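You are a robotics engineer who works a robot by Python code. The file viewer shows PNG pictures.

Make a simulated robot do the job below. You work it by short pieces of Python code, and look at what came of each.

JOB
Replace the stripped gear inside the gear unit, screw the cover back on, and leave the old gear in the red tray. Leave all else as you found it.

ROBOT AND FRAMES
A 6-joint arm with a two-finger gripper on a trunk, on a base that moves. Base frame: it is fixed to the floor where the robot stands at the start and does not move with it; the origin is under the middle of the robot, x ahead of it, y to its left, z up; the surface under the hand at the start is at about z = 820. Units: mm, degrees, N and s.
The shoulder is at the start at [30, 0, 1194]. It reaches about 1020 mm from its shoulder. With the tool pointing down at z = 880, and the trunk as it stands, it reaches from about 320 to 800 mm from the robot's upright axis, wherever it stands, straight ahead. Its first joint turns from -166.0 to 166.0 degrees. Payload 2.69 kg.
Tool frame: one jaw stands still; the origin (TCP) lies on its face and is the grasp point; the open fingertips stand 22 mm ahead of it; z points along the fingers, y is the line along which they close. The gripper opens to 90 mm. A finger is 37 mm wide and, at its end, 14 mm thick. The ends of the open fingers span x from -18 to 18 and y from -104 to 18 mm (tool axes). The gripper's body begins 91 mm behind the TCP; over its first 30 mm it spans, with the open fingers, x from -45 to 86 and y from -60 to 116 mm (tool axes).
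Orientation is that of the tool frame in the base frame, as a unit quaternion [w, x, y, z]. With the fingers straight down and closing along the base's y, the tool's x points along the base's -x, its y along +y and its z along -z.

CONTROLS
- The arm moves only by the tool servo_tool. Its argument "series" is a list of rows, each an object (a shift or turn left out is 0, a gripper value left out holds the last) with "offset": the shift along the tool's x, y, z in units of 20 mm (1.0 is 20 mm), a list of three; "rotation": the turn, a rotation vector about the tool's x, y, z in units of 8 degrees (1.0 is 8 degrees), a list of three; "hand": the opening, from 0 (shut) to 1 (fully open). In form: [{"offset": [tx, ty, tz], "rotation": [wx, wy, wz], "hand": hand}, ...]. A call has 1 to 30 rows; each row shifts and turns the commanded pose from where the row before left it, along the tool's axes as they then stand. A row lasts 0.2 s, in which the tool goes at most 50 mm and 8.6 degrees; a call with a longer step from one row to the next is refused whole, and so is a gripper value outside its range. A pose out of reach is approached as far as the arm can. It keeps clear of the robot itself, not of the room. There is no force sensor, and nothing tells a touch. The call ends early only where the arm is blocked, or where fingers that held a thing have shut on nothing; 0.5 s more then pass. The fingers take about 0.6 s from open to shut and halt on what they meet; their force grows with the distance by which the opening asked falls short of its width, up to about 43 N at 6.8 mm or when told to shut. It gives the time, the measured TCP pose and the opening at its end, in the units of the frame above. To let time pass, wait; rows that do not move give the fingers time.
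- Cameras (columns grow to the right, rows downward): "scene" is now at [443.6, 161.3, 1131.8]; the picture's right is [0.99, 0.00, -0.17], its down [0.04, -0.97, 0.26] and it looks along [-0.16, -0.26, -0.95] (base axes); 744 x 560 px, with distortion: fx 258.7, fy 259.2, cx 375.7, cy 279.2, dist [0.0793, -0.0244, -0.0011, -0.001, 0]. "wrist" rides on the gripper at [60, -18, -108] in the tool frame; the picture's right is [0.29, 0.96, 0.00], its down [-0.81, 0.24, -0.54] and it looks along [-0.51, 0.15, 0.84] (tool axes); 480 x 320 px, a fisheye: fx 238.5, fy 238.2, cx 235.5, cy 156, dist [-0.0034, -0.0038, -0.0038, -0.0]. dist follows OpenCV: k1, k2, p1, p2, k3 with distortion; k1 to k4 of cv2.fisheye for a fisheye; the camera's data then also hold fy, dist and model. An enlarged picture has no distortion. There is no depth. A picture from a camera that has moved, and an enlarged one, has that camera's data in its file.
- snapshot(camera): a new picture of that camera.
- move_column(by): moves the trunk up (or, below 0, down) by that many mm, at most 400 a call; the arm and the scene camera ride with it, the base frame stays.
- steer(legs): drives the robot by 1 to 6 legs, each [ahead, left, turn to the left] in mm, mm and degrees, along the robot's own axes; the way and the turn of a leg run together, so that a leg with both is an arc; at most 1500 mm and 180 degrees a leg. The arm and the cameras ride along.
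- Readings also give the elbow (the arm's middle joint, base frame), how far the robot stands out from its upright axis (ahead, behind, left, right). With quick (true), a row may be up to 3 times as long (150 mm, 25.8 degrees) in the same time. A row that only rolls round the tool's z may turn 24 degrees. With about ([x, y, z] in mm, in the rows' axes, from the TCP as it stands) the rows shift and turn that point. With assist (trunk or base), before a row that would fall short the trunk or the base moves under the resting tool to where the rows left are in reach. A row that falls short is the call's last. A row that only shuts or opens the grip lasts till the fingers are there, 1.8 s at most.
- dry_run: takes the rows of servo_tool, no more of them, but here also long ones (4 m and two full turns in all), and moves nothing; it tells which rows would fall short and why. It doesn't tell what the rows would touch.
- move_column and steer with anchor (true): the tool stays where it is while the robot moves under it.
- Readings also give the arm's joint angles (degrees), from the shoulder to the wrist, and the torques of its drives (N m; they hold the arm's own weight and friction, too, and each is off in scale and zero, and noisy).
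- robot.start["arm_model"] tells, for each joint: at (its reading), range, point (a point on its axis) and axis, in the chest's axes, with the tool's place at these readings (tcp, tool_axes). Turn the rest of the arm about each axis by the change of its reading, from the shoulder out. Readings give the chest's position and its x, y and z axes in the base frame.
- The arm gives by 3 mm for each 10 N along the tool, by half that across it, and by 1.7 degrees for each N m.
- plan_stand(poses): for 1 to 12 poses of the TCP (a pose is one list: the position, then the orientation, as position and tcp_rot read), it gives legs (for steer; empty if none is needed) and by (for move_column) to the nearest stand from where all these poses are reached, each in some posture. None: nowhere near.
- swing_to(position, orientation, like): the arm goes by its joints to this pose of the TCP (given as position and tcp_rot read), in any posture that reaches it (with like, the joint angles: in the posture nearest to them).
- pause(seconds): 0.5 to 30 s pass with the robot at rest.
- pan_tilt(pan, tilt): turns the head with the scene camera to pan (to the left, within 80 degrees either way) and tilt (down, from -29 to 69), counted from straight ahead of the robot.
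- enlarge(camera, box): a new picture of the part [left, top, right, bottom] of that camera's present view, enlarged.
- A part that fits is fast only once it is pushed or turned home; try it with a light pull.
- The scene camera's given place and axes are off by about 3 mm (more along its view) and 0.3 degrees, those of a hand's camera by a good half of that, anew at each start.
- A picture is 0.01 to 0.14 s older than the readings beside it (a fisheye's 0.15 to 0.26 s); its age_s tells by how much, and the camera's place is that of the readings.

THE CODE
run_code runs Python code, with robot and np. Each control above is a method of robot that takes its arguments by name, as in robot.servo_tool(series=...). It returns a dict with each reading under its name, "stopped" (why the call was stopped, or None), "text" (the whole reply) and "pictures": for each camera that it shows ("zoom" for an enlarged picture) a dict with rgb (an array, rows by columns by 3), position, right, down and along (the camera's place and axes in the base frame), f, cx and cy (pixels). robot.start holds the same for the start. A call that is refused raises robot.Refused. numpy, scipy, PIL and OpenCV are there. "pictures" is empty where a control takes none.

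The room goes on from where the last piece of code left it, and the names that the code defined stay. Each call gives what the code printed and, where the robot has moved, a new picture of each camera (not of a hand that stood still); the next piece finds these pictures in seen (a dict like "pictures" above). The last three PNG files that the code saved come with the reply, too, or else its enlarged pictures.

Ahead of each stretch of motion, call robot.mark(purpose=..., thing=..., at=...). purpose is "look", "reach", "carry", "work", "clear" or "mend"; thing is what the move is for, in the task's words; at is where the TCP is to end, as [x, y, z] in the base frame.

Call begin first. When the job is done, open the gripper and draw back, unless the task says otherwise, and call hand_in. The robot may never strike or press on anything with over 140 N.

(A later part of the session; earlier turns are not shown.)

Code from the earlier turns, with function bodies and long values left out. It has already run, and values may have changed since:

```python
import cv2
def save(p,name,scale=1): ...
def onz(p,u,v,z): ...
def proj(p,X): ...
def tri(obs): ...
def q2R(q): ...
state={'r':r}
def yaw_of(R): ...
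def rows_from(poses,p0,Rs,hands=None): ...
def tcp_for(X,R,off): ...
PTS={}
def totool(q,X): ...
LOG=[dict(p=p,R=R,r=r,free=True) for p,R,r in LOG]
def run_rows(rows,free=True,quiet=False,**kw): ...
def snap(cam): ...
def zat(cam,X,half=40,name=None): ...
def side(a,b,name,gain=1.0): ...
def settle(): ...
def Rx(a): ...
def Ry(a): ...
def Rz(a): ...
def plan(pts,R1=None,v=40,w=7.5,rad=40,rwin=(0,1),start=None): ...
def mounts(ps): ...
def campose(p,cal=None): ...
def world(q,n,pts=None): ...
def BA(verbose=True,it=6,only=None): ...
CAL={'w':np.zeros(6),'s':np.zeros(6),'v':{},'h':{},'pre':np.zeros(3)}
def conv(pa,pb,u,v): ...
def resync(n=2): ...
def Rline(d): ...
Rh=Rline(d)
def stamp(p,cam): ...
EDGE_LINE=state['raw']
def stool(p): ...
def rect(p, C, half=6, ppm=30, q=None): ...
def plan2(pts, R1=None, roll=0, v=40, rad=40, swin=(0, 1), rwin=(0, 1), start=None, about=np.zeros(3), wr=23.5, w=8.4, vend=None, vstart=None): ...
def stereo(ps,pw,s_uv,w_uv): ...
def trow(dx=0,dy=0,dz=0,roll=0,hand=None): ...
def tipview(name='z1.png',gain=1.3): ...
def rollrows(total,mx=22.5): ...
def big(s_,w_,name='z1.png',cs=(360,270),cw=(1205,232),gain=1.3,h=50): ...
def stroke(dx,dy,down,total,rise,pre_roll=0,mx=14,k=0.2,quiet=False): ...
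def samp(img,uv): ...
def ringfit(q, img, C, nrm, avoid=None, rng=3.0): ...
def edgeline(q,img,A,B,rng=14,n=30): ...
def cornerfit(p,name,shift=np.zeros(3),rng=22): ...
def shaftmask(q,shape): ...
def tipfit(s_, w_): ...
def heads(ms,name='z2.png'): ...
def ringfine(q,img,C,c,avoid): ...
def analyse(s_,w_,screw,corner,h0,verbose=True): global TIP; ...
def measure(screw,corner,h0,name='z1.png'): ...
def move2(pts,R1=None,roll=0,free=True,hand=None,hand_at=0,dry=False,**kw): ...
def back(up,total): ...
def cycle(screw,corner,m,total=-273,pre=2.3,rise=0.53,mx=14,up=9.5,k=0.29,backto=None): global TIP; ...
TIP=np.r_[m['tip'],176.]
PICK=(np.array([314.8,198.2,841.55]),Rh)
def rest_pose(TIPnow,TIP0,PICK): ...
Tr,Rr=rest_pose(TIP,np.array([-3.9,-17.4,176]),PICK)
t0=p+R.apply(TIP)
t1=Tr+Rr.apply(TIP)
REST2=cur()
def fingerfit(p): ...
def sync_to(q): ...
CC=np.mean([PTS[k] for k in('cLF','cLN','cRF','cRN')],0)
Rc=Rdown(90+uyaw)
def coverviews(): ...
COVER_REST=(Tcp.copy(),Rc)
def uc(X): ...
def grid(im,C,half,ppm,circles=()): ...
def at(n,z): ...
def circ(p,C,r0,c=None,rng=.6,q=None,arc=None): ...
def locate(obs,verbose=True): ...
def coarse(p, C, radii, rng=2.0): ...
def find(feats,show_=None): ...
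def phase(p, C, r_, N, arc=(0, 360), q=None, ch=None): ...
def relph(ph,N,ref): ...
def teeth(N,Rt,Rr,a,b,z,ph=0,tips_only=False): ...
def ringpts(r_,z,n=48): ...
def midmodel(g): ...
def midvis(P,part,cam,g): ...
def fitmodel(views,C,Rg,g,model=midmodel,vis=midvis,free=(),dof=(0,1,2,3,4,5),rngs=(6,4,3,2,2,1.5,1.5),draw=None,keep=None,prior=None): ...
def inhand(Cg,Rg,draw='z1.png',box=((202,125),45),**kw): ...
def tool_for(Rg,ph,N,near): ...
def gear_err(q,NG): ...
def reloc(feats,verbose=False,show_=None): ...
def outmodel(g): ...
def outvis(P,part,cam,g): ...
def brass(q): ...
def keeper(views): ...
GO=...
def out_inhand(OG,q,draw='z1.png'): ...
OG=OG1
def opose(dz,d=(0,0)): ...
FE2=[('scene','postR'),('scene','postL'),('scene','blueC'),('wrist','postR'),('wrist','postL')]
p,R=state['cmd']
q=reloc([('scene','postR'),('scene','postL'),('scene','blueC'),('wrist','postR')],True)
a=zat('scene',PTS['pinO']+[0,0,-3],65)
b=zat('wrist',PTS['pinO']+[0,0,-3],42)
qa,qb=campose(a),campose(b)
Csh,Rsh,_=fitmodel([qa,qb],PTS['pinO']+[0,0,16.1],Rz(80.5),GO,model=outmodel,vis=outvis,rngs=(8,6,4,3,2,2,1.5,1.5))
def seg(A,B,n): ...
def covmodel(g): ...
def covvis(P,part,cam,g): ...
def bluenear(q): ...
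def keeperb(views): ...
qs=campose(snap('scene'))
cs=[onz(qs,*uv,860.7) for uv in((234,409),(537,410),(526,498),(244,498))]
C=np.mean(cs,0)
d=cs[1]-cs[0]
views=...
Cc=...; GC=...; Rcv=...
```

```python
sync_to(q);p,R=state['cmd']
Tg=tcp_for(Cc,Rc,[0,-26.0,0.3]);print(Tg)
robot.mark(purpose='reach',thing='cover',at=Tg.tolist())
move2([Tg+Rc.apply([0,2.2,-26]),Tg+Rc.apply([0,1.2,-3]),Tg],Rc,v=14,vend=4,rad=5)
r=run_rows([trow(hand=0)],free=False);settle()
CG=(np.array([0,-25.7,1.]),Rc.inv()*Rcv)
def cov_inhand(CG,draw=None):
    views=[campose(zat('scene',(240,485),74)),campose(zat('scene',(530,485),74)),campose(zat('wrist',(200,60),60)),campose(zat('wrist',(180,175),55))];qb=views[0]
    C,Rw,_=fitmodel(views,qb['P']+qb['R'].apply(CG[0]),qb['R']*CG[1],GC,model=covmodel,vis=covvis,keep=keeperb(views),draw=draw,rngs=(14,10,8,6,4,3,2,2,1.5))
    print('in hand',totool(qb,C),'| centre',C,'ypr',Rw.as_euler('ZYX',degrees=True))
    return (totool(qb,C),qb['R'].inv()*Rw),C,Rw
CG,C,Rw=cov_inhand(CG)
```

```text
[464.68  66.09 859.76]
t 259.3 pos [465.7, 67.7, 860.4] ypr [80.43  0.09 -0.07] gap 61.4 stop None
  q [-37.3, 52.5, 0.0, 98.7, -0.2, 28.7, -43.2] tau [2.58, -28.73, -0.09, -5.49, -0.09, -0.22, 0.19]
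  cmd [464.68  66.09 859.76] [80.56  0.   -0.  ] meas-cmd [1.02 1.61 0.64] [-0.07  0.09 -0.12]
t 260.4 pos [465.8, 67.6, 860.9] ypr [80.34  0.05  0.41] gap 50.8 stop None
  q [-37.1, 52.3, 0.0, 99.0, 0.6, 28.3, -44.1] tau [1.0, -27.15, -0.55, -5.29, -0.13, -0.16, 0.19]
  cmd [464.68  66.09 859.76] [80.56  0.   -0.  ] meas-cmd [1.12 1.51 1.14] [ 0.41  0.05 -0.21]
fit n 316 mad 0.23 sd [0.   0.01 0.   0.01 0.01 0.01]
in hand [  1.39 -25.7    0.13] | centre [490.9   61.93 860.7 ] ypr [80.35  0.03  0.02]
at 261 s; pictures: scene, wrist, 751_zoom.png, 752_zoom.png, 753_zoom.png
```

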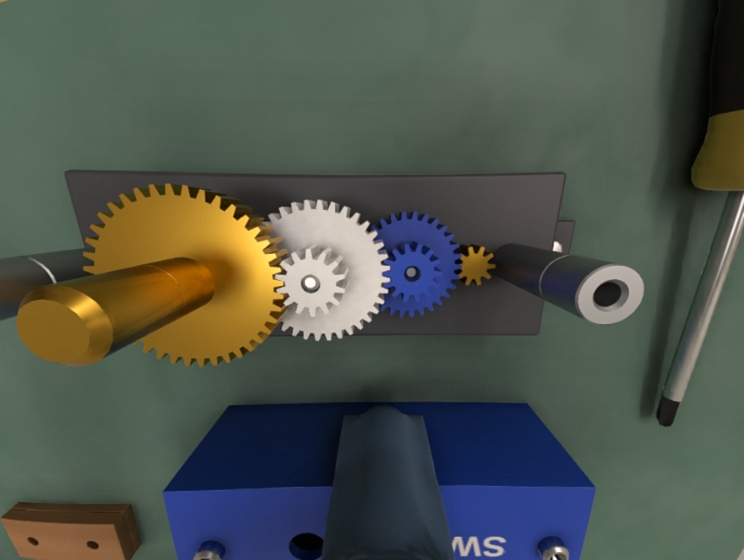

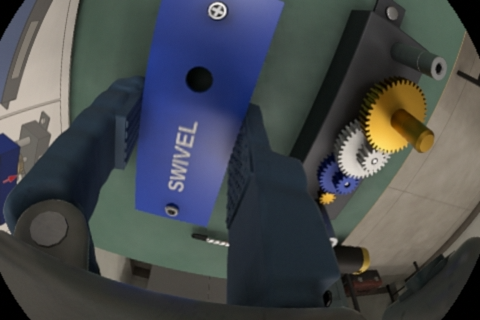

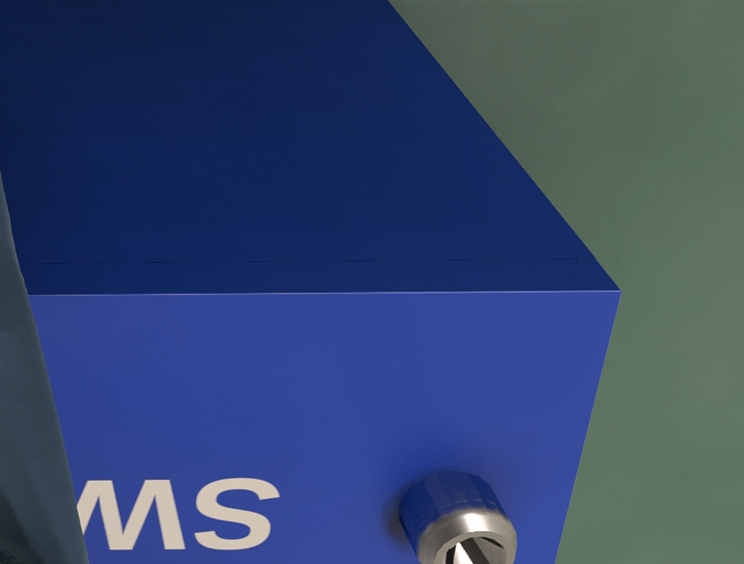

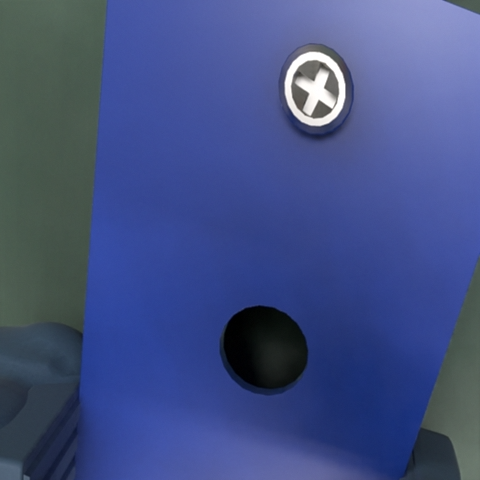

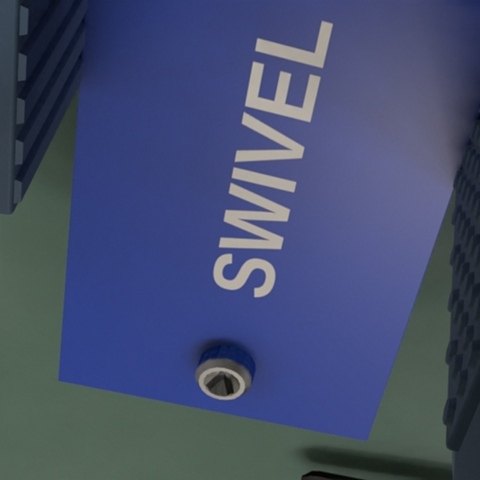

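```python
CH=np.r_[(PTS['postL']+PTS['postR'])[:2]/2,886.1];dd=PTS['postL']-PTS['postR'];yH=np.degrees(np.arctan2(dd[1],dd[0]));print(CH,yH,CC)
for k in ('lb1','lb2','lb3','lb4','cLNb','cRNb','b1','b2','cLF','cLN','cRF','cRN','shaft'): print(k,PTS[k],Rz(-yH).apply(PTS[k]-CH))
Rk=Rz(yH)*CG[1].inv();print(yaw_of(Rk))
def cpose(dz,d=(0,0)): return (CH+[d[0],d[1],dz]-Rk.apply(CG[0]),Rk)
resync(2)
p,R=state['cmd'];Th=cpose(42)[0]
robot.mark(purpose='carry',thing='cover',at=cpose(0)[0].tolist())
move2([np.r_[p[:2],962],np.r_[Th[:2],962],Th],Rk,v=30,vstart=8,vend=7,rad=25)
settle()
CG1,C,Rw=cov_inhand(CG);print(C-CH)
a=zat('scene',(PTS['lb1']+PTS['lb3'])/2,50);save(a,'z1.png',1.5)
```

```text
[388.21  61.09 886.1 ] 80.47855894354312 [388.31  60.79 886.09]
lb1 [368.04 105.17 839.25] [ 40.14  27.19 -46.85]
lb2 [367.87 105.37 826.61] [ 40.3   27.38 -59.49]
lb3 [354.81  25.91 839.55] [-40.22  27.13 -46.55]
lb4 [354.7   25.99 826.5 ] [-40.16  27.24 -59.6 ]
cLNb [374.44 136.62 846.41] [ 72.21  26.07 -39.69]
cRNb [352.91  -7.62 846.28] [-73.6   23.45 -39.82]
b1 [527.35 -75.19 828.42] [-111.38 -159.76  -57.68]
b2 [499.74 -69.97 828.99] [-110.81 -131.67  -57.11]
cLF [425.67 127.92 886.11] [ 72.11 -25.88   0.01]
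cLN [374.39 136.48 886.11] [72.07 26.1   0.01]
cRF [401.98 -14.33 886.1 ] [-72.1  -26.05  -0.  ]
cRN [350.71  -5.77 886.1 ] [-72.14  25.93  -0.  ]
shaft [383.92  35.33 897.39] [-26.11  -0.03  11.29]
[80.48  0.02  0.43]
t 263.4 pos [363.4, 65.5, 927.8] ypr [80.51 -0.05  0.65] gap 50.8 stop None
  q [-44.0, 38.2, 0.0, 116.0, 1.0, 25.1, -37.6] tau [1.18, -24.19, -0.39, -5.92, 0.02, -0.2, 0.11]
  cmd [363.1   66.71 928.29] [80.48  0.02  0.43] meas-cmd [ 0.3  -1.21 -0.49] [ 0.21 -0.08  0.03]
fit n 313 mad 0.21 sd [0.   0.   0.   0.01 0.01 0.01]
in hand [  1.39 -25.7    0.14] | centre [388.72  59.99 927.82] ypr [80.52 -0.23 -0.03]
[ 0.5  -1.1  41.72]
at 264 s; pictures: scene, wrist, z1.png
```

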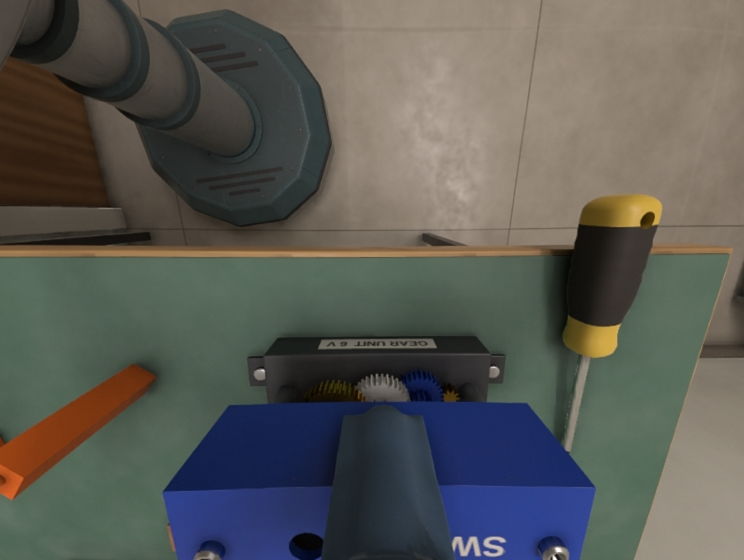

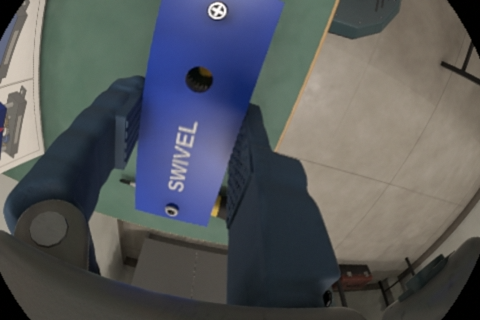

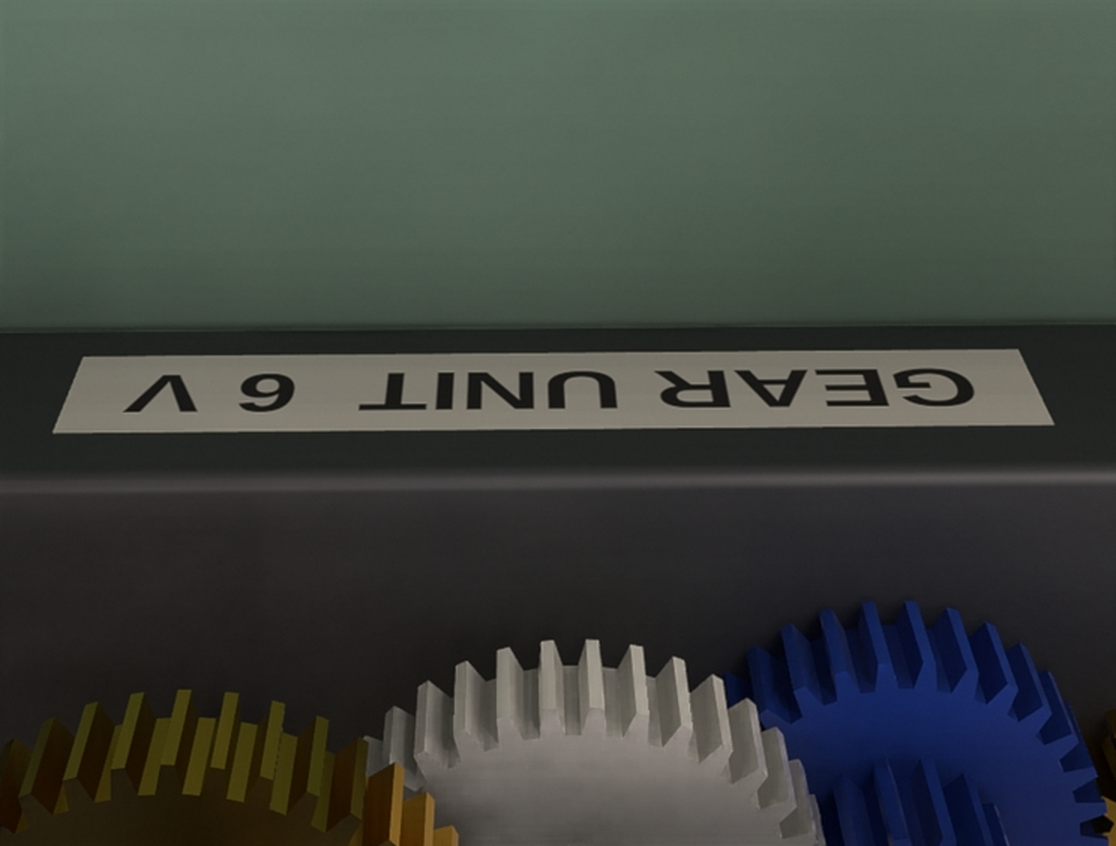

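```python
def labloc(verbose=True):
    t=state['r']['time_s'];CAL['v'][t]=np.zeros(6)
    a=zat('scene',(PTS['lb1']+PTS['lb3'])/2,66)
    for rng in (16,5):
        qa=campose(a);E_=lambda i,j,f=.1: edgeline(qa,a['rgb'],PTS[i]*(1-f)+PTS[j]*f,PTS[i]*f+PTS[j]*(1-f),rng,60)
        top,bot,l,r_=E_('lb1','lb3',.02),E_('lb2','lb4',.02),E_('lb1','lb2',.2),E_('lb3','lb4',.2);obs=[]
        for n,x,y in(('lb1',top,l),('lb2',bot,l),('lb3',top,r_),('lb4',bot,r_)):
            h=np.cross(x,y);obs.append((a,n,*(h[:2]/h[2])))
        q=locate(obs,verbose and rng==5)
    return q
q=labloc()
def cov_err(q,CG):
    C=q['P']+q['R'].apply(CG[0]);Rw=q['R']*CG[1];print('cover - home',C-CH,'unit frame',Rz(-yH).apply(C-CH),'ypr',(Rz(-yH)*Rw).as_euler('ZYX',degrees=True),'q-cmd',q['P']-state['cmd'][0])
cov_err(q,CG1)
b=zat('wrist',(200,80),27);a=zat('scene',(378,385),48);side(b,a,'z1.png',1.8)
```

```text
locate [ 0.22  0.39 -0.1   0.03 -0.01  0.01] res [('lb1', 's', 1.2), ('lb2', 's', 1.4), ('lb3', 's', 0.1), ('lb4', 's', 0.0)]
cover - home [ 0.73 -0.7  41.62] unit frame [-0.57 -0.83 41.62] ypr [ 0.05 -0.26 -0.04] q-cmd [ 0.72 -0.71 -0.39]
at 264 s; pictures: z1.png
```

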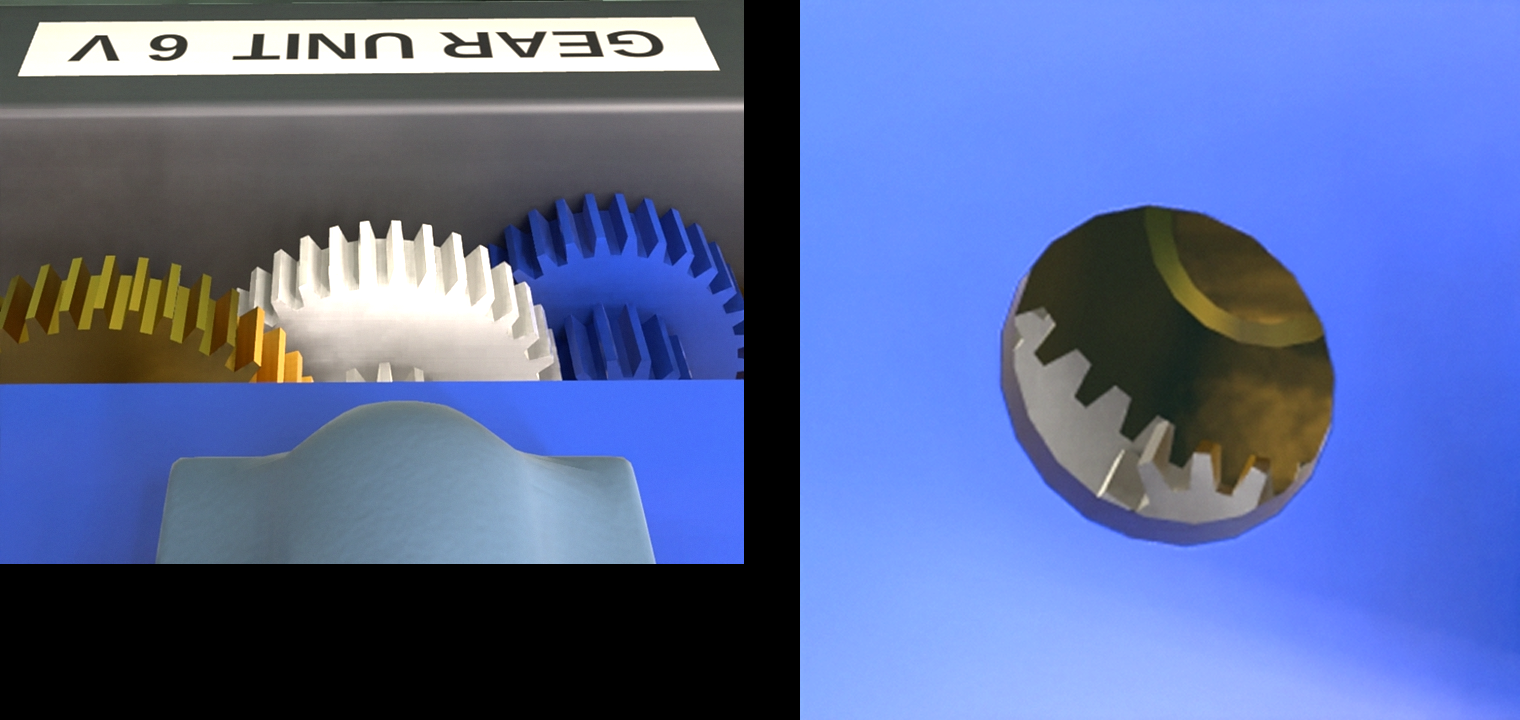

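```python
CG=CG1;sync_to(q);Rk=Rz(yH)*CG[1].inv();p,R=state['cmd']
robot.mark(purpose='carry',thing='cover',at=cpose(0)[0].tolist())
run_rows(rows_from([cpose(z) for z in (39,33,26,20,16.5)],p,R));settle()
q=labloc();CG1,C,Rw=cov_inhand(CG);cov_err(q,CG1)
b=zat('wrist',(200,80),27);qb=campose(b);uv,rr,fr=circ(b,Csh,4.48,coarse(b,Csh,[4.48]));print(onz(qb,*uv,Csh[2])-Csh,rr,fr)
a=zat('scene',(378,385),70);side(b,a,'z1.png',1.5)
```

```text
t 265.3 pos [362.6, 67.1, 903.4] ypr [80.51 -0.05  0.65] gap 50.8 stop None
  q [-44.2, 41.3, 0.0, 115.6, 1.1, 22.4, -37.5] tau [1.62, -25.14, -0.37, -4.69, -0.06, -0.28, 0.2]
  cmd [363.1   66.72 902.79] [80.47  0.02  0.43] meas-cmd [-0.5   0.38  0.61] [ 0.22 -0.07  0.04]
locate [ 0.25 -0.05 -0.65  0.01 -0.02  0.02] res [('lb1', 's', 1.7), ('lb2', 's', 1.6), ('lb3', 's', 0.2), ('lb4', 's', 0.2)]
fit n 313 mad 0.2 sd [0.   0.   0.   0.01 0.01 0.01]
in hand [  1.39 -25.7    0.14] | centre [387.87  61.25 902.78] ypr [80.52 -0.23 -0.05]
cover - home [-0.34  0.16 16.68] unit frame [ 0.1   0.37 16.68] ypr [ 0.05 -0.23 -0.05] q-cmd [-0.35  0.13  0.16]
[0.   0.26 0.  ] 4.5 1.0
at 266 s; pictures: scene, wrist, z1.png
```

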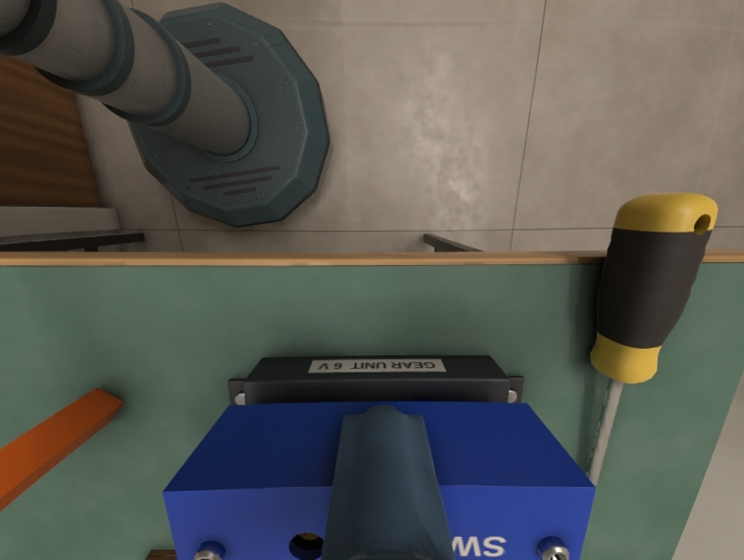

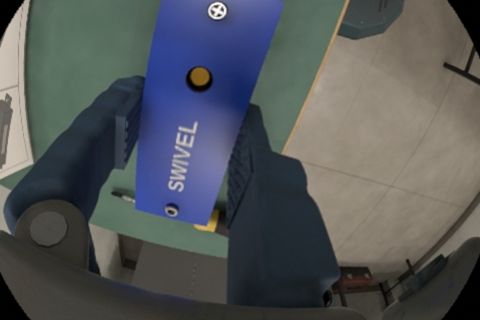

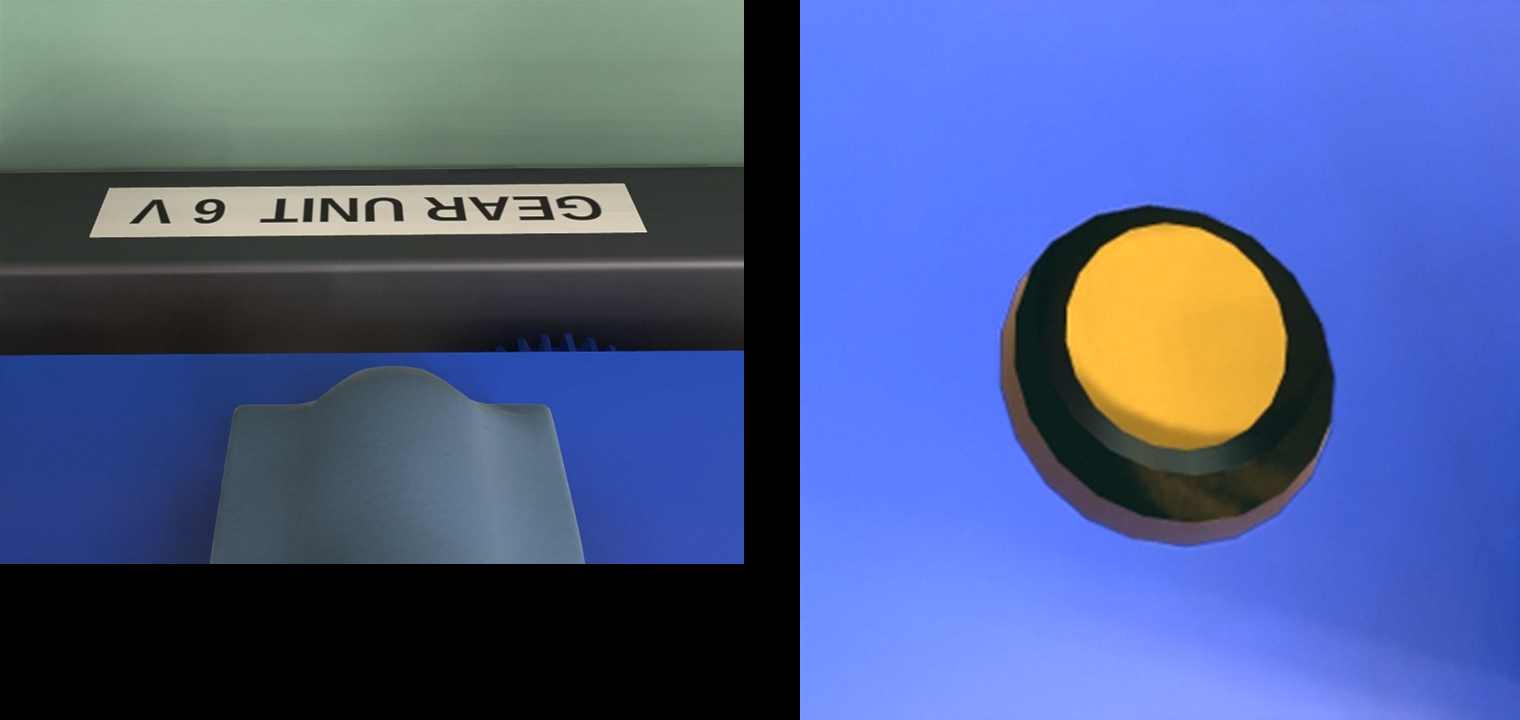

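```python
def screwrel(q,CG,h0=4.0,name='z1.png'):
    C=q['P']+q['R'].apply(CG[0]);Rw=q['R']*CG[1];ims=[]
    for n,sx in(('sR',-60.13),('sL',60.13)):
        X=C+Rw.apply([sx,0,h0]);b=zat('wrist',X,22);qb=campose(b);u,v=proj(campose(snap('scene')),X);a=zat('scene',(u,min(v,520)),40);qa=campose(a)
        ub,_=ringfit(qb,b['rgb'],X,np.array([0,0,1.]),rng=3);ua_,_=ringfit(qa,a['rgb'],X,np.array([0,0,1.]),rng=3)
        Xs,e=tri([(qa,*ua_),(qb,*ub)]);print(n,Rw.inv().apply(Xs-C)-[sx,0,0],np.round(e,2),'mono',Rw.inv().apply(onz(qb,*ub,X[2])-C)-[sx,0,0])
        ims+= [cv2.resize(x['rgb'],(int(400*x['rgb'].shape[1]/x['rgb'].shape[0]),400)) for x in(a,b)]
    save(np.hstack(ims),name)
screwrel(q,CG,name='z2.png')
p,R=state['cmd']
robot.mark(purpose='carry',thing='cover',at=cpose(0)[0].tolist())
run_rows(rows_from([cpose(z,(.3,-.1)) for z in (15,13,11,9,7,5.5)],p,R),free=False);settle()
q=labloc();CG1,C,Rw=cov_inhand(CG);cov_err(q,CG1);screwrel(q,CG1)
```

```text
sR [ 0.86 -0.03  4.18] [0.16 0.16] mono [ 1.   -0.12  4.  ]
sL [0.73 0.19 3.94] [0.04 0.04] mono [0.6 0.2 4. ]
t 267.4 pos [364.3, 67.3, 890.5] ypr [80.51 -0.05  0.65] gap 50.8 stop None
  q [-44.1, 42.9, 0.0, 115.4, 1.4, 21.0, -38.0] tau [0.99, -26.98, -0.32, -5.26, -0.33, -0.02, 0.25]
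  cmd [363.4   66.62 891.79] [80.47  0.02  0.43] meas-cmd [ 0.9   0.68 -1.29] [ 0.22 -0.07  0.04]
locate [-0.39 -0.78 -0.41 -0.03  0.01  0.07] res [('lb1', 's', 1.7), ('lb2', 's', 1.9), ('lb3', 's', 0.6), ('lb4', 's', 0.2)]
fit n 290 mad 0.39 sd [0.01 0.01 0.01 0.01 0.02 0.01]
in hand [  1.45 -25.71   0.2 ] | centre [387.74  61.18 889.4 ] ypr [80.59 -0.06  0.05]
cover - home [-0.48  0.09  3.3 ] unit frame [0.01 0.49 3.3 ] ypr [ 0.11 -0.06  0.05] q-cmd [-0.79  0.2  -2.1 ]
sR [0.08 0.12 4.32] [0.13 0.13] mono [0.18 0.04 4.  ]
sL [0.11 0.14 4.29] [0.16 0.16] mono [0.68 0.1  4.  ]
at 268 s; pictures: scene, wrist, z2.png, z1.png
```

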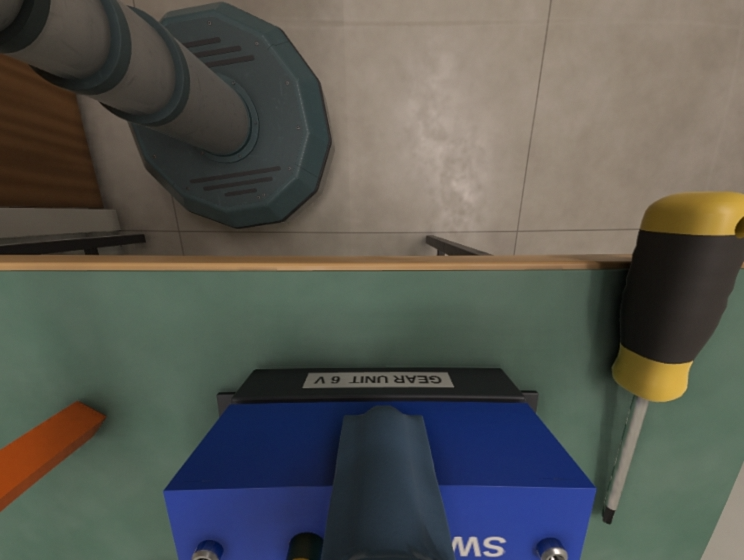

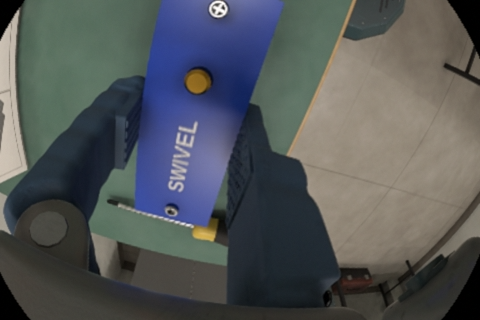

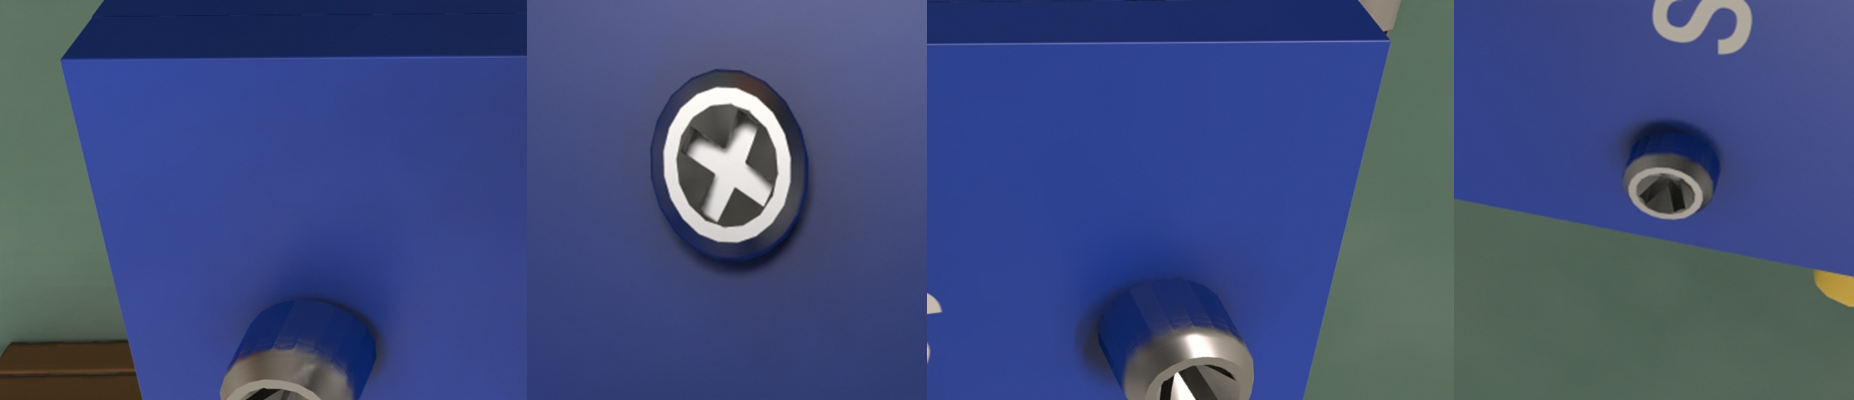

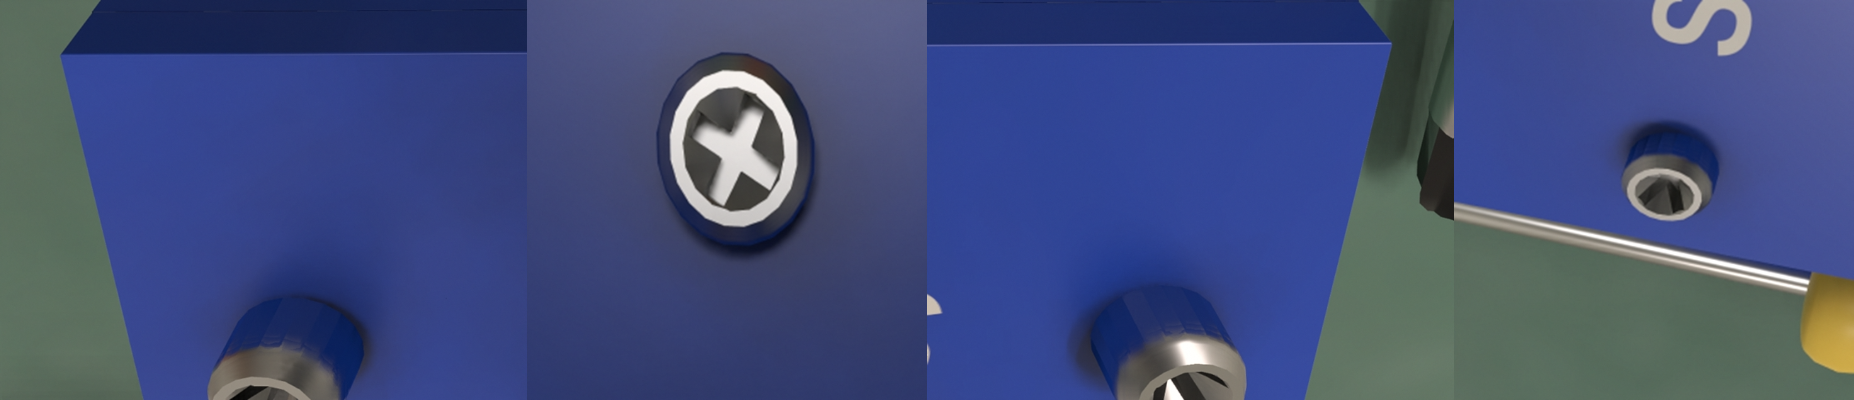

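```python
p,R=state['cmd']
robot.mark(purpose='carry',thing='cover',at=cpose(0)[0].tolist())
run_rows(rows_from([cpose(z,(.65,-.15)) for z in (4.3,2.6,1.0)],p,R),free=False);settle()
q=labloc();CG1,C,Rw=cov_inhand(CG);cov_err(q,CG1);screwrel(q,CG1,7.3)
```

```text
t 268.7 pos [364.7, 66.4, 887.5] ypr [80.51 -0.03  0.32] gap 50.8 stop None
  q [-44.2, 43.5, 0.0, 114.9, 0.6, 21.4, -37.2] tau [0.93, -25.19, -0.37, -4.41, -0.15, -0.31, 0.29]
  cmd [363.75  66.57 887.29] [80.47  0.02  0.43] meas-cmd [ 0.95 -0.17  0.21] [-0.11 -0.04  0.04]
locate [-1.19  0.47 -0.44 -0.03  0.02  0.12] res [('lb1', 's', 1.4), ('lb2', 's', 2.1), ('lb3', 's', 0.6), ('lb4', 's', 0.2)]
fit n 286 mad 0.25 sd [0.   0.01 0.01 0.01 0.01 0.01]
in hand [  1.42 -25.71   0.23] | centre [388.44  61.28 886.8 ] ypr [80.62 -0.05 -0.04]
cover - home [0.23 0.19 0.7 ] unit frame [ 0.22 -0.19  0.7 ] ypr [ 0.14 -0.05 -0.04] q-cmd [-0.44  0.3  -0.23]
sR [-0.35  0.45  5.07] [0.29 0.29] mono [-0.03  0.48  7.3 ]
sL [2.52 0.15 5.2 ] [0.75 0.75] mono [-1.03  0.4   7.3 ]
at 269 s; pictures: scene, wrist, z1.png
```

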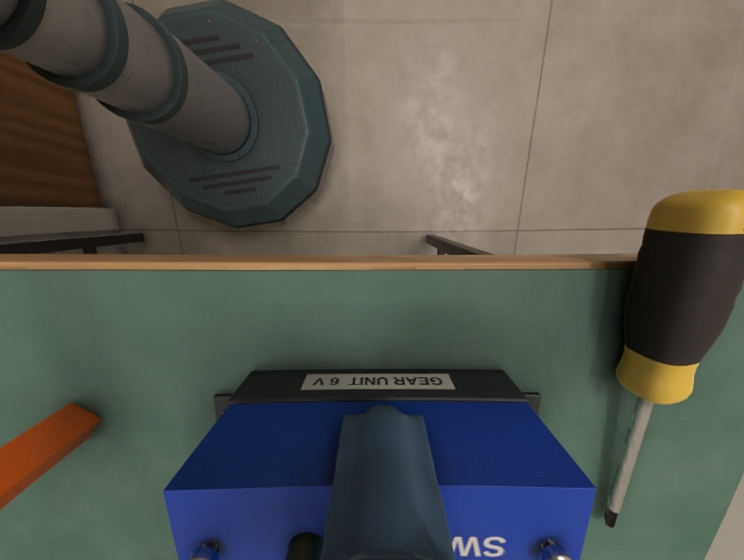

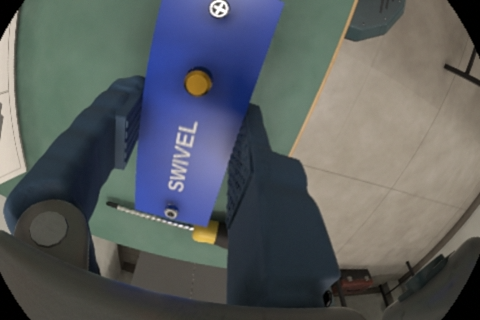

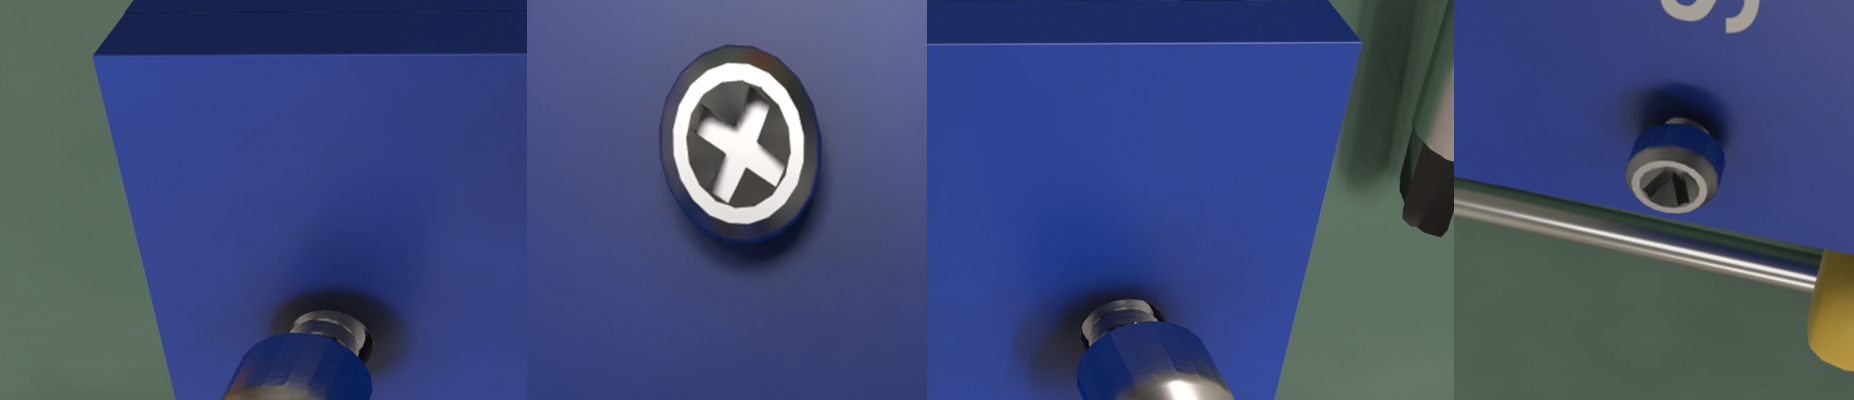

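```python
print(Rr.as_matrix(),Rh.as_matrix(),REST2[1].as_matrix(),REST2[0],TIP,TIP0,t0,t1,EDGE_LINE)
for i,l in enumerate(LOG):
    r=l['r'];z=q2R(r['tcp_rot']).apply([0,0,1])
    if z[2]>-.9 or (i>0 and q2R(LOG[i-1]['r']['tcp_rot']).apply([0,0,1])[2]>-.9) or 15<r['time_s']<62: print(i,r['time_s'],r['position'],np.round(z,2),np.round(q2R(r['tcp_rot']).apply([0,1,0]),2),r['joint angles'],[v for k,v in r.items() if 'open' in k or 'gap' in k])
```

```text
Traceback (most recent call last):
  File "code131", line 1, in <module>
    print(Rr.as_matrix(),Rh.as_matrix(),REST2[1].as_matrix(),REST2[0],TIP,TIP0,t0,t1,EDGE_LINE)
                                                                          ^^^^
NameError: name 'TIP0' is not defined
at 269 s; pictures: none, as the robot has not moved
```

```python
print(Rr.as_matrix(),Rh.as_matrix(),REST2[1].as_matrix(),REST2[0],TIP,t0,t1,EDGE_LINE)
for i,l in enumerate(LOG):
    r=l['r'];z=q2R(r['tcp_rot']).apply([0,0,1])
    if z[2]>-.9 or (i>0 and q2R(LOG[i-1]['r']['tcp_rot']).apply([0,0,1])[2]>-.9) or 15<r['time_s']<62: print(i,r['time_s'],r['position'],np.round(z,2),np.round(q2R(r['tcp_rot']).apply([0,1,0]),2),r['joint angles'],[v for k,v in r.items() if 'open' in k or 'gap' in k])
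```

```text
[[ 0.09 -0.12  0.99]
 [-0.01 -0.99 -0.12]
 [ 1.   -0.   -0.09]] [[ 0.06 -0.13  0.99]
 [-0.01 -0.99 -0.13]
 [ 1.    0.   -0.06]] [[ 0.09 -0.12  0.99]
 [-0.01 -0.99 -0.12]
 [ 1.   -0.   -0.09]] [316.4 193.9 842.7] [ -0.   -15.75 176.  ] [377.01   2.81 899.79] [491.   192.23 826.32] (array([314.38, 198.61, 842.33]), Rotation.from_matrix(array([[ 0.07, -0.13,  0.99],
                            [-0.01, -0.99, -0.13],
                            [ 1.  , -0.  , -0.07]])))
0 16.3 [403.3, 117.8, 950.8] [ 0.  0. -1.] [ 0.87 -0.5   0.  ] [-45.3, 41.1, 0.0, 103.5, -0.1, 35.0, 165.2] [17.8]
1 18.8 [404.5, 118.1, 918.6] [ 0. -0. -1.] [ 0.87 -0.5   0.  ] [-45.3, 44.6, 0.0, 103.0, -0.2, 32.1, 165.2] [13.6]
2 19.6 [401.9, 117.9, 908.0] [ 0. -0. -1.] [ 0.87 -0.5   0.  ] [-45.5, 45.7, 0.0, 103.0, -0.2, 31.0, 165.5] [13.6]
3 20.2 [401.6, 118.0, 907.9] [ 0.  0. -1.] [ 0.87 -0.5   0.  ] [-45.6, 45.7, 0.0, 103.1, -0.4, 30.9, 165.7] [0.0]
4 26.0 [506.6, -670.5, 1000.4] [-0. -0. -1.] [ 0.44  0.9  -0.  ] [38.7, 45.5, 0.0, 84.2, -0.2, 50.0, -12.9] [44.5]
5 26.5 [506.6, -670.7, 1000.4] [-0. -0. -1.] [ 0.44  0.9  -0.  ] [38.7, 45.5, 0.0, 84.2, -0.2, 50.0, -12.9] [44.5]
6 29.3 [582.0, -761.5, 844.8] [-0.04 -0.08 -1.  ] [ 0.38  0.92 -0.09] [39.0, 75.8, 0.0, 46.9, -5.9, 56.1, -13.8] [41.1]
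7 29.9 [580.0, -762.5, 847.0] [-0.03 -0.08 -1.  ] [ 0.37  0.92 -0.09] [39.2, 75.4, 0.0, 47.6, -5.8, 55.3, -14.2] [32.7]
8 30.4 [580.3, -762.7, 846.8] [-0.04 -0.08 -1.  ] [ 0.37  0.92 -0.09] [39.1, 75.6, 0.0, 47.0, -5.8, 55.8, -14.1] [32.7]
9 37.5 [325.6, 197.0, 878.3] [ 0.01  0.09 -1.  ] [-0.17 -0.98 -0.09] [-55.5, 48.9, 0.0, 103.4, 5.8, 23.3, -119.9] [32.7]
10 38.0 [325.8, 197.2, 878.4] [ 0.01  0.09 -1.  ] [-0.18 -0.98 -0.09] [-55.5, 48.9, 0.0, 103.4, 5.8, 23.4, -119.9] [32.7]
11 39.1 [331.0, 195.0, 846.0] [ 0.02  0.09 -1.  ] [-0.17 -0.98 -0.09] [-55.3, 52.7, 0.0, 102.3, 5.3, 20.2, -119.9] [32.7]
12 40.0 [330.5, 192.0, 845.6] [ 0.02  0.09 -1.  ] [-0.17 -0.98 -0.09] [-55.2, 52.6, 0.0, 102.7, 5.5, 19.9, -120.2] [42.0]
13 40.5 [330.5, 191.9, 845.7] [ 0.02  0.09 -1.  ] [-0.17 -0.98 -0.09] [-55.2, 52.6, 0.0, 102.7, 5.4, 19.9, -120.1] [42.0]
14 44.5 [252.7, 204.6, 842.0] [ 0.99 -0.13 -0.07] [-0.13 -0.99 -0.  ] [-90.1, 80.3, 0.0, 90.8, -82.2, 87.5, -8.6] [45.1]
15 45.0 [252.7, 204.6, 842.0] [ 0.99 -0.13 -0.07] [-0.13 -0.99 -0.  ] [-90.1, 80.2, 0.0, 90.9, -82.2, 87.5, -8.6] [45.1]
16 46.8 [313.6, 195.7, 841.5] [ 0.99 -0.13 -0.06] [-0.13 -0.99 -0.  ] [-83.0, 80.2, 0.0, 91.7, -89.3, 86.4, -7.9] [45.1]
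17 47.9 [316.0, 198.1, 841.5] [ 0.99 -0.13 -0.07] [-0.13 -0.99  0.  ] [-83.0, 80.0, 0.0, 91.4, -89.2, 86.1, -8.6] [31.5]
18 48.4 [315.9, 198.2, 841.6] [ 0.99 -0.13 -0.07] [-0.13 -0.99  0.  ] [-83.0, 80.0, 0.0, 91.4, -89.2, 86.1, -8.6] [31.5]
19 54.4 [415.3, 117.8, 1076.7] [ 0.  0. -1.] [ 0.97 -0.26  0.  ] [-44.6, 30.4, 0.0, 99.0, -0.1, 50.1, 149.1] [31.5]
20 54.9 [415.2, 117.7, 1077.0] [ 0.  0. -1.] [ 0.97 -0.25  0.  ] [-44.6, 30.4, 0.0, 99.1, -0.1, 50.1, 149.0] [31.5]
21 56.1 [415.5, 119.5, 1062.7] [ 0. -0. -1.] [ 0.97 -0.25  0.  ] [-44.7, 31.8, 0.0, 99.0, -0.3, 48.9, 149.2] [31.5]
22 56.6 [415.5, 119.6, 1062.7] [ 0. -0. -1.] [ 0.97 -0.25  0.  ] [-44.7, 31.8, 0.0, 99.0, -0.3, 48.9, 149.2] [31.5]
23 58.7 [411.2, 132.6, 1063.2] [ 0.  0. -1.] [0.86 0.5  0.  ] [-45.7, 32.3, 0.0, 98.1, 0.1, 49.1, 105.1] [31.5]
24 59.2 [411.2, 132.6, 1063.2] [ 0.  0. -1.] [0.86 0.5  0.  ] [-45.8, 32.3, 0.0, 98.1, 0.1, 49.1, 105.2] [31.5]
64 177.0 [316.0, 199.0, 852.8] [ 0.99 -0.12 -0.09] [-0.12 -0.99  0.  ] [-82.6, 77.7, 0.0, 93.7, -90.0, 84.7, -8.5] [31.0]
65 177.5 [316.2, 198.9, 853.0] [ 0.99 -0.12 -0.09] [-0.12 -0.99  0.  ] [-82.6, 77.7, 0.0, 93.7, -89.9, 84.6, -8.6] [31.0]
66 178.4 [317.3, 199.3, 841.4] [ 0.99 -0.12 -0.09] [-0.12 -0.99 -0.  ] [-82.7, 79.4, 0.0, 92.3, -89.9, 85.0, -8.1] [31.0]
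67 179.4 [316.4, 193.8, 842.7] [ 0.99 -0.12 -0.09] [-0.12 -0.99 -0.  ] [-82.7, 79.1, 0.0, 93.1, -89.9, 84.8, -7.7] [45.1]
68 179.9 [316.4, 193.9, 842.7] [ 0.99 -0.12 -0.09] [-0.12 -0.99 -0.  ] [-82.7, 79.1, 0.0, 93.0, -89.9, 84.8, -7.7] [45.1]
69 184.0 [358.9, 65.0, 929.7] [ 0.01 -0.   -1.  ] [-0.99  0.17 -0.01] [-44.9, 37.8, 0.0, 116.4, -0.9, 25.4, -34.9] [61.7]
at 269 s; pictures: none, as the robot has not moved
```

```python
a=zat('scene',(655,360),175);save(a,'z1.png',1.5);qa=campose(a)
im=cv2.resize(a['rgb'],None,fx=1.5,fy=1.5,interpolation=cv2.INTER_CUBIC)
for z in (-25,0,13,40,75,120,176):
    for dy in (-16,0,16) if z<70 else (0,):
        u,v=(proj(qa,PICK[0]+PICK[1].apply([-4.5,-16+dy,z]))+.5)*1.5;cv2.circle(im,(int(u),int(v)),3,(255,0,0),-1)
save(im,'z1.png')
```

```text
at 269 s; pictures: z1.png
```

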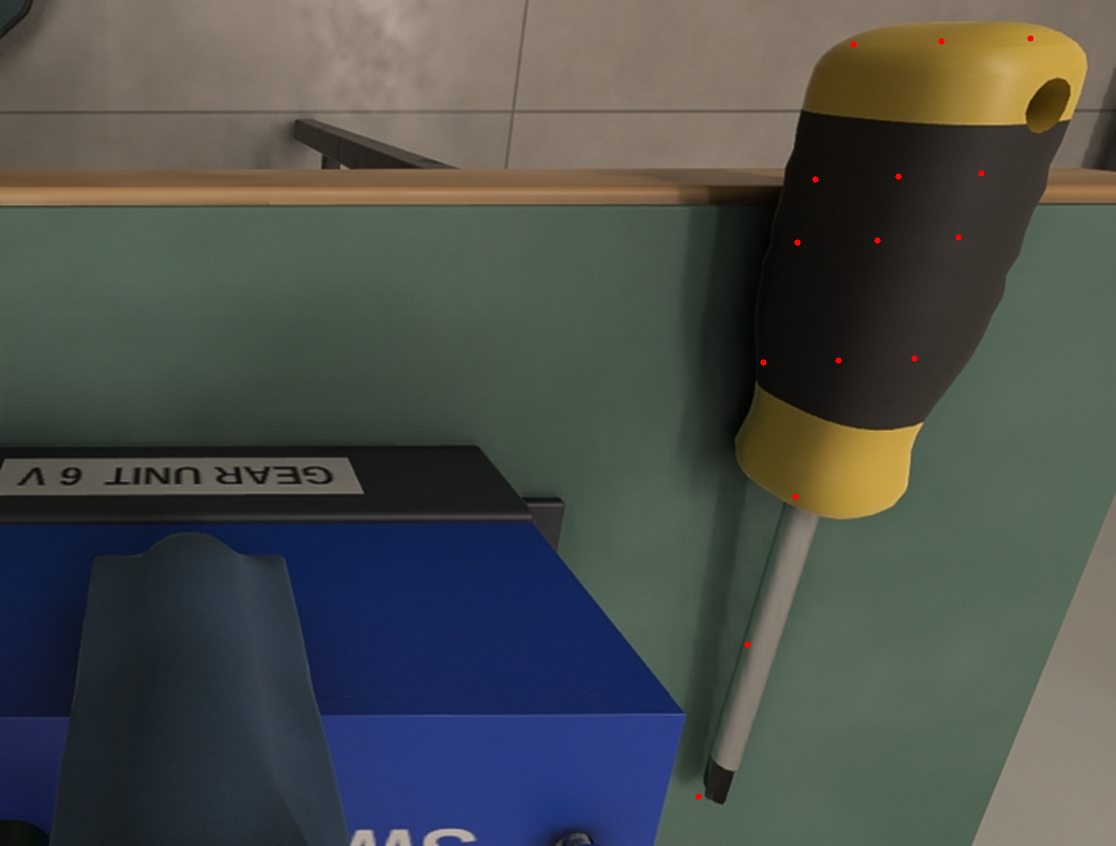

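```python
b=zat('wrist',(128,208),27);qb=campose(b)
Ptip=onz(qa,716/1.5,798/1.5,826.3);Psh=onz(qa,801/1.5,511/1.5,832.4);print(Ptip,Psh,np.degrees(np.arctan2(*(Ptip-Psh)[[1,0]])),np.degrees(np.arctan2(*Rh.apply([0,0,1])[[1,0]])))
print(Rh.inv().apply(Ptip-PICK[0]),Rh.inv().apply(Psh-PICK[0]))
dyaw=np.degrees(np.arctan2(*(Ptip-Psh)[[1,0]]))-np.degrees(np.arctan2(*Rh.apply([0,0,1])[[1,0]]))
Rh2=Rz(dyaw)*Rh;Tg=Ptip-Rh2.apply([-4.5,-16,176]);Tg[2]=PICK[0][2];print(Tg)
Tpre=Tg+Rh2.apply([0,6,0])
p,R=state['cmd']
way=[p+[0,0,52],Tpre+[0,-10,110],Tpre+[0,0,50],Tpre+[0,0,3]]
ps=move2(way,Rh2,dry=True,swin=(.11,.82),vstart=12,vend=8,rad=30,v=45,w=8.4)
def lowest(ps):
    for P_,Rn in ps:
        H=np.array([[x,y,z] for x in(-18,18) for y in(18,-75) for z in(22,-60)]+[[x,y,z] for x in(-45,86) for y in(-60,116) for z in(-91,-150)]+[[0,93,-60]])
        W=P_+Rn.apply(H);k=W[:,2].argmin();print(np.round(P_),np.round(Rn.apply([0,0,1]),2),np.round(W[k]),H[k])
lowest(ps);save(b,'z1.png',2)
```

```text
[491.59 195.45 826.3 ] [395.14 205.84 832.4 ] -6.146897520981748 -7.603882874599813
[ -3.91 -20.67 176.22] [ -4.07 -18.2   79.04]
[315.54 198.32 841.55]
20  every row is in reach
[364.  67. 892.] [-0.    0.01 -1.  ] [435.  37. 869.] [ 18 -75  22]
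[364.  67. 907.] [-0.    0.01 -1.  ] [435.  37. 885.] [ 18 -75  22]
[363.  69. 925.] [ 0.05 -0.05 -1.  ] [348.  88. 901.] [-18  18  22]
[360.  76. 935.] [ 0.13 -0.14 -0.98] [345.  91. 909.] [-18  18  22]
[355.  87. 941.] [ 0.21 -0.21 -0.95] [341.  98. 912.] [-18  18  22]
[350.  99. 943.] [ 0.3  -0.28 -0.91] [337. 106. 912.] [-18  18  22]
[345. 111. 944.] [ 0.39 -0.33 -0.86] [334. 114. 912.] [-18  18  22]
[340. 123. 945.] [ 0.48 -0.36 -0.8 ] [331. 123. 913.] [-18  18  22]
[335. 135. 947.] [ 0.56 -0.39 -0.73] [328. 131. 914.] [-18  18  22]
[330. 147. 948.] [ 0.65 -0.4  -0.65] [326. 140. 915.] [-18  18  22]
[325. 159. 949.] [ 0.72 -0.39 -0.57] [324. 148. 917.] [-18  18  22]
[320. 171. 947.] [ 0.8  -0.37 -0.48] [323. 158. 916.] [-18  18  22]
[316. 181. 939.] [ 0.86 -0.34 -0.39] [175. 130. 905.] [-45 116 -91]
[315. 186. 927.] [ 0.91 -0.29 -0.3 ] [181. 120. 889.] [-45 116 -91]
[315. 189. 914.] [ 0.95 -0.23 -0.21] [190. 107. 874.] [-45 116 -91]
[315. 190. 901.] [ 0.98 -0.16 -0.12] [201.  94. 861.] [-45 116 -91]
[315. 192. 881.] [ 0.99 -0.11 -0.06] [228. 262. 842.] [-45 -60 -91]
[315. 192. 857.] [ 0.99 -0.11 -0.06] [228. 262. 818.] [-45 -60 -91]
[315. 192. 847.] [ 0.99 -0.11 -0.06] [228. 262. 808.] [-45 -60 -91]
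[315. 192. 845.] [ 0.99 -0.11 -0.06] [228. 262. 806.] [-45 -60 -91]
at 269 s; pictures: scene, wrist, z1.png
```

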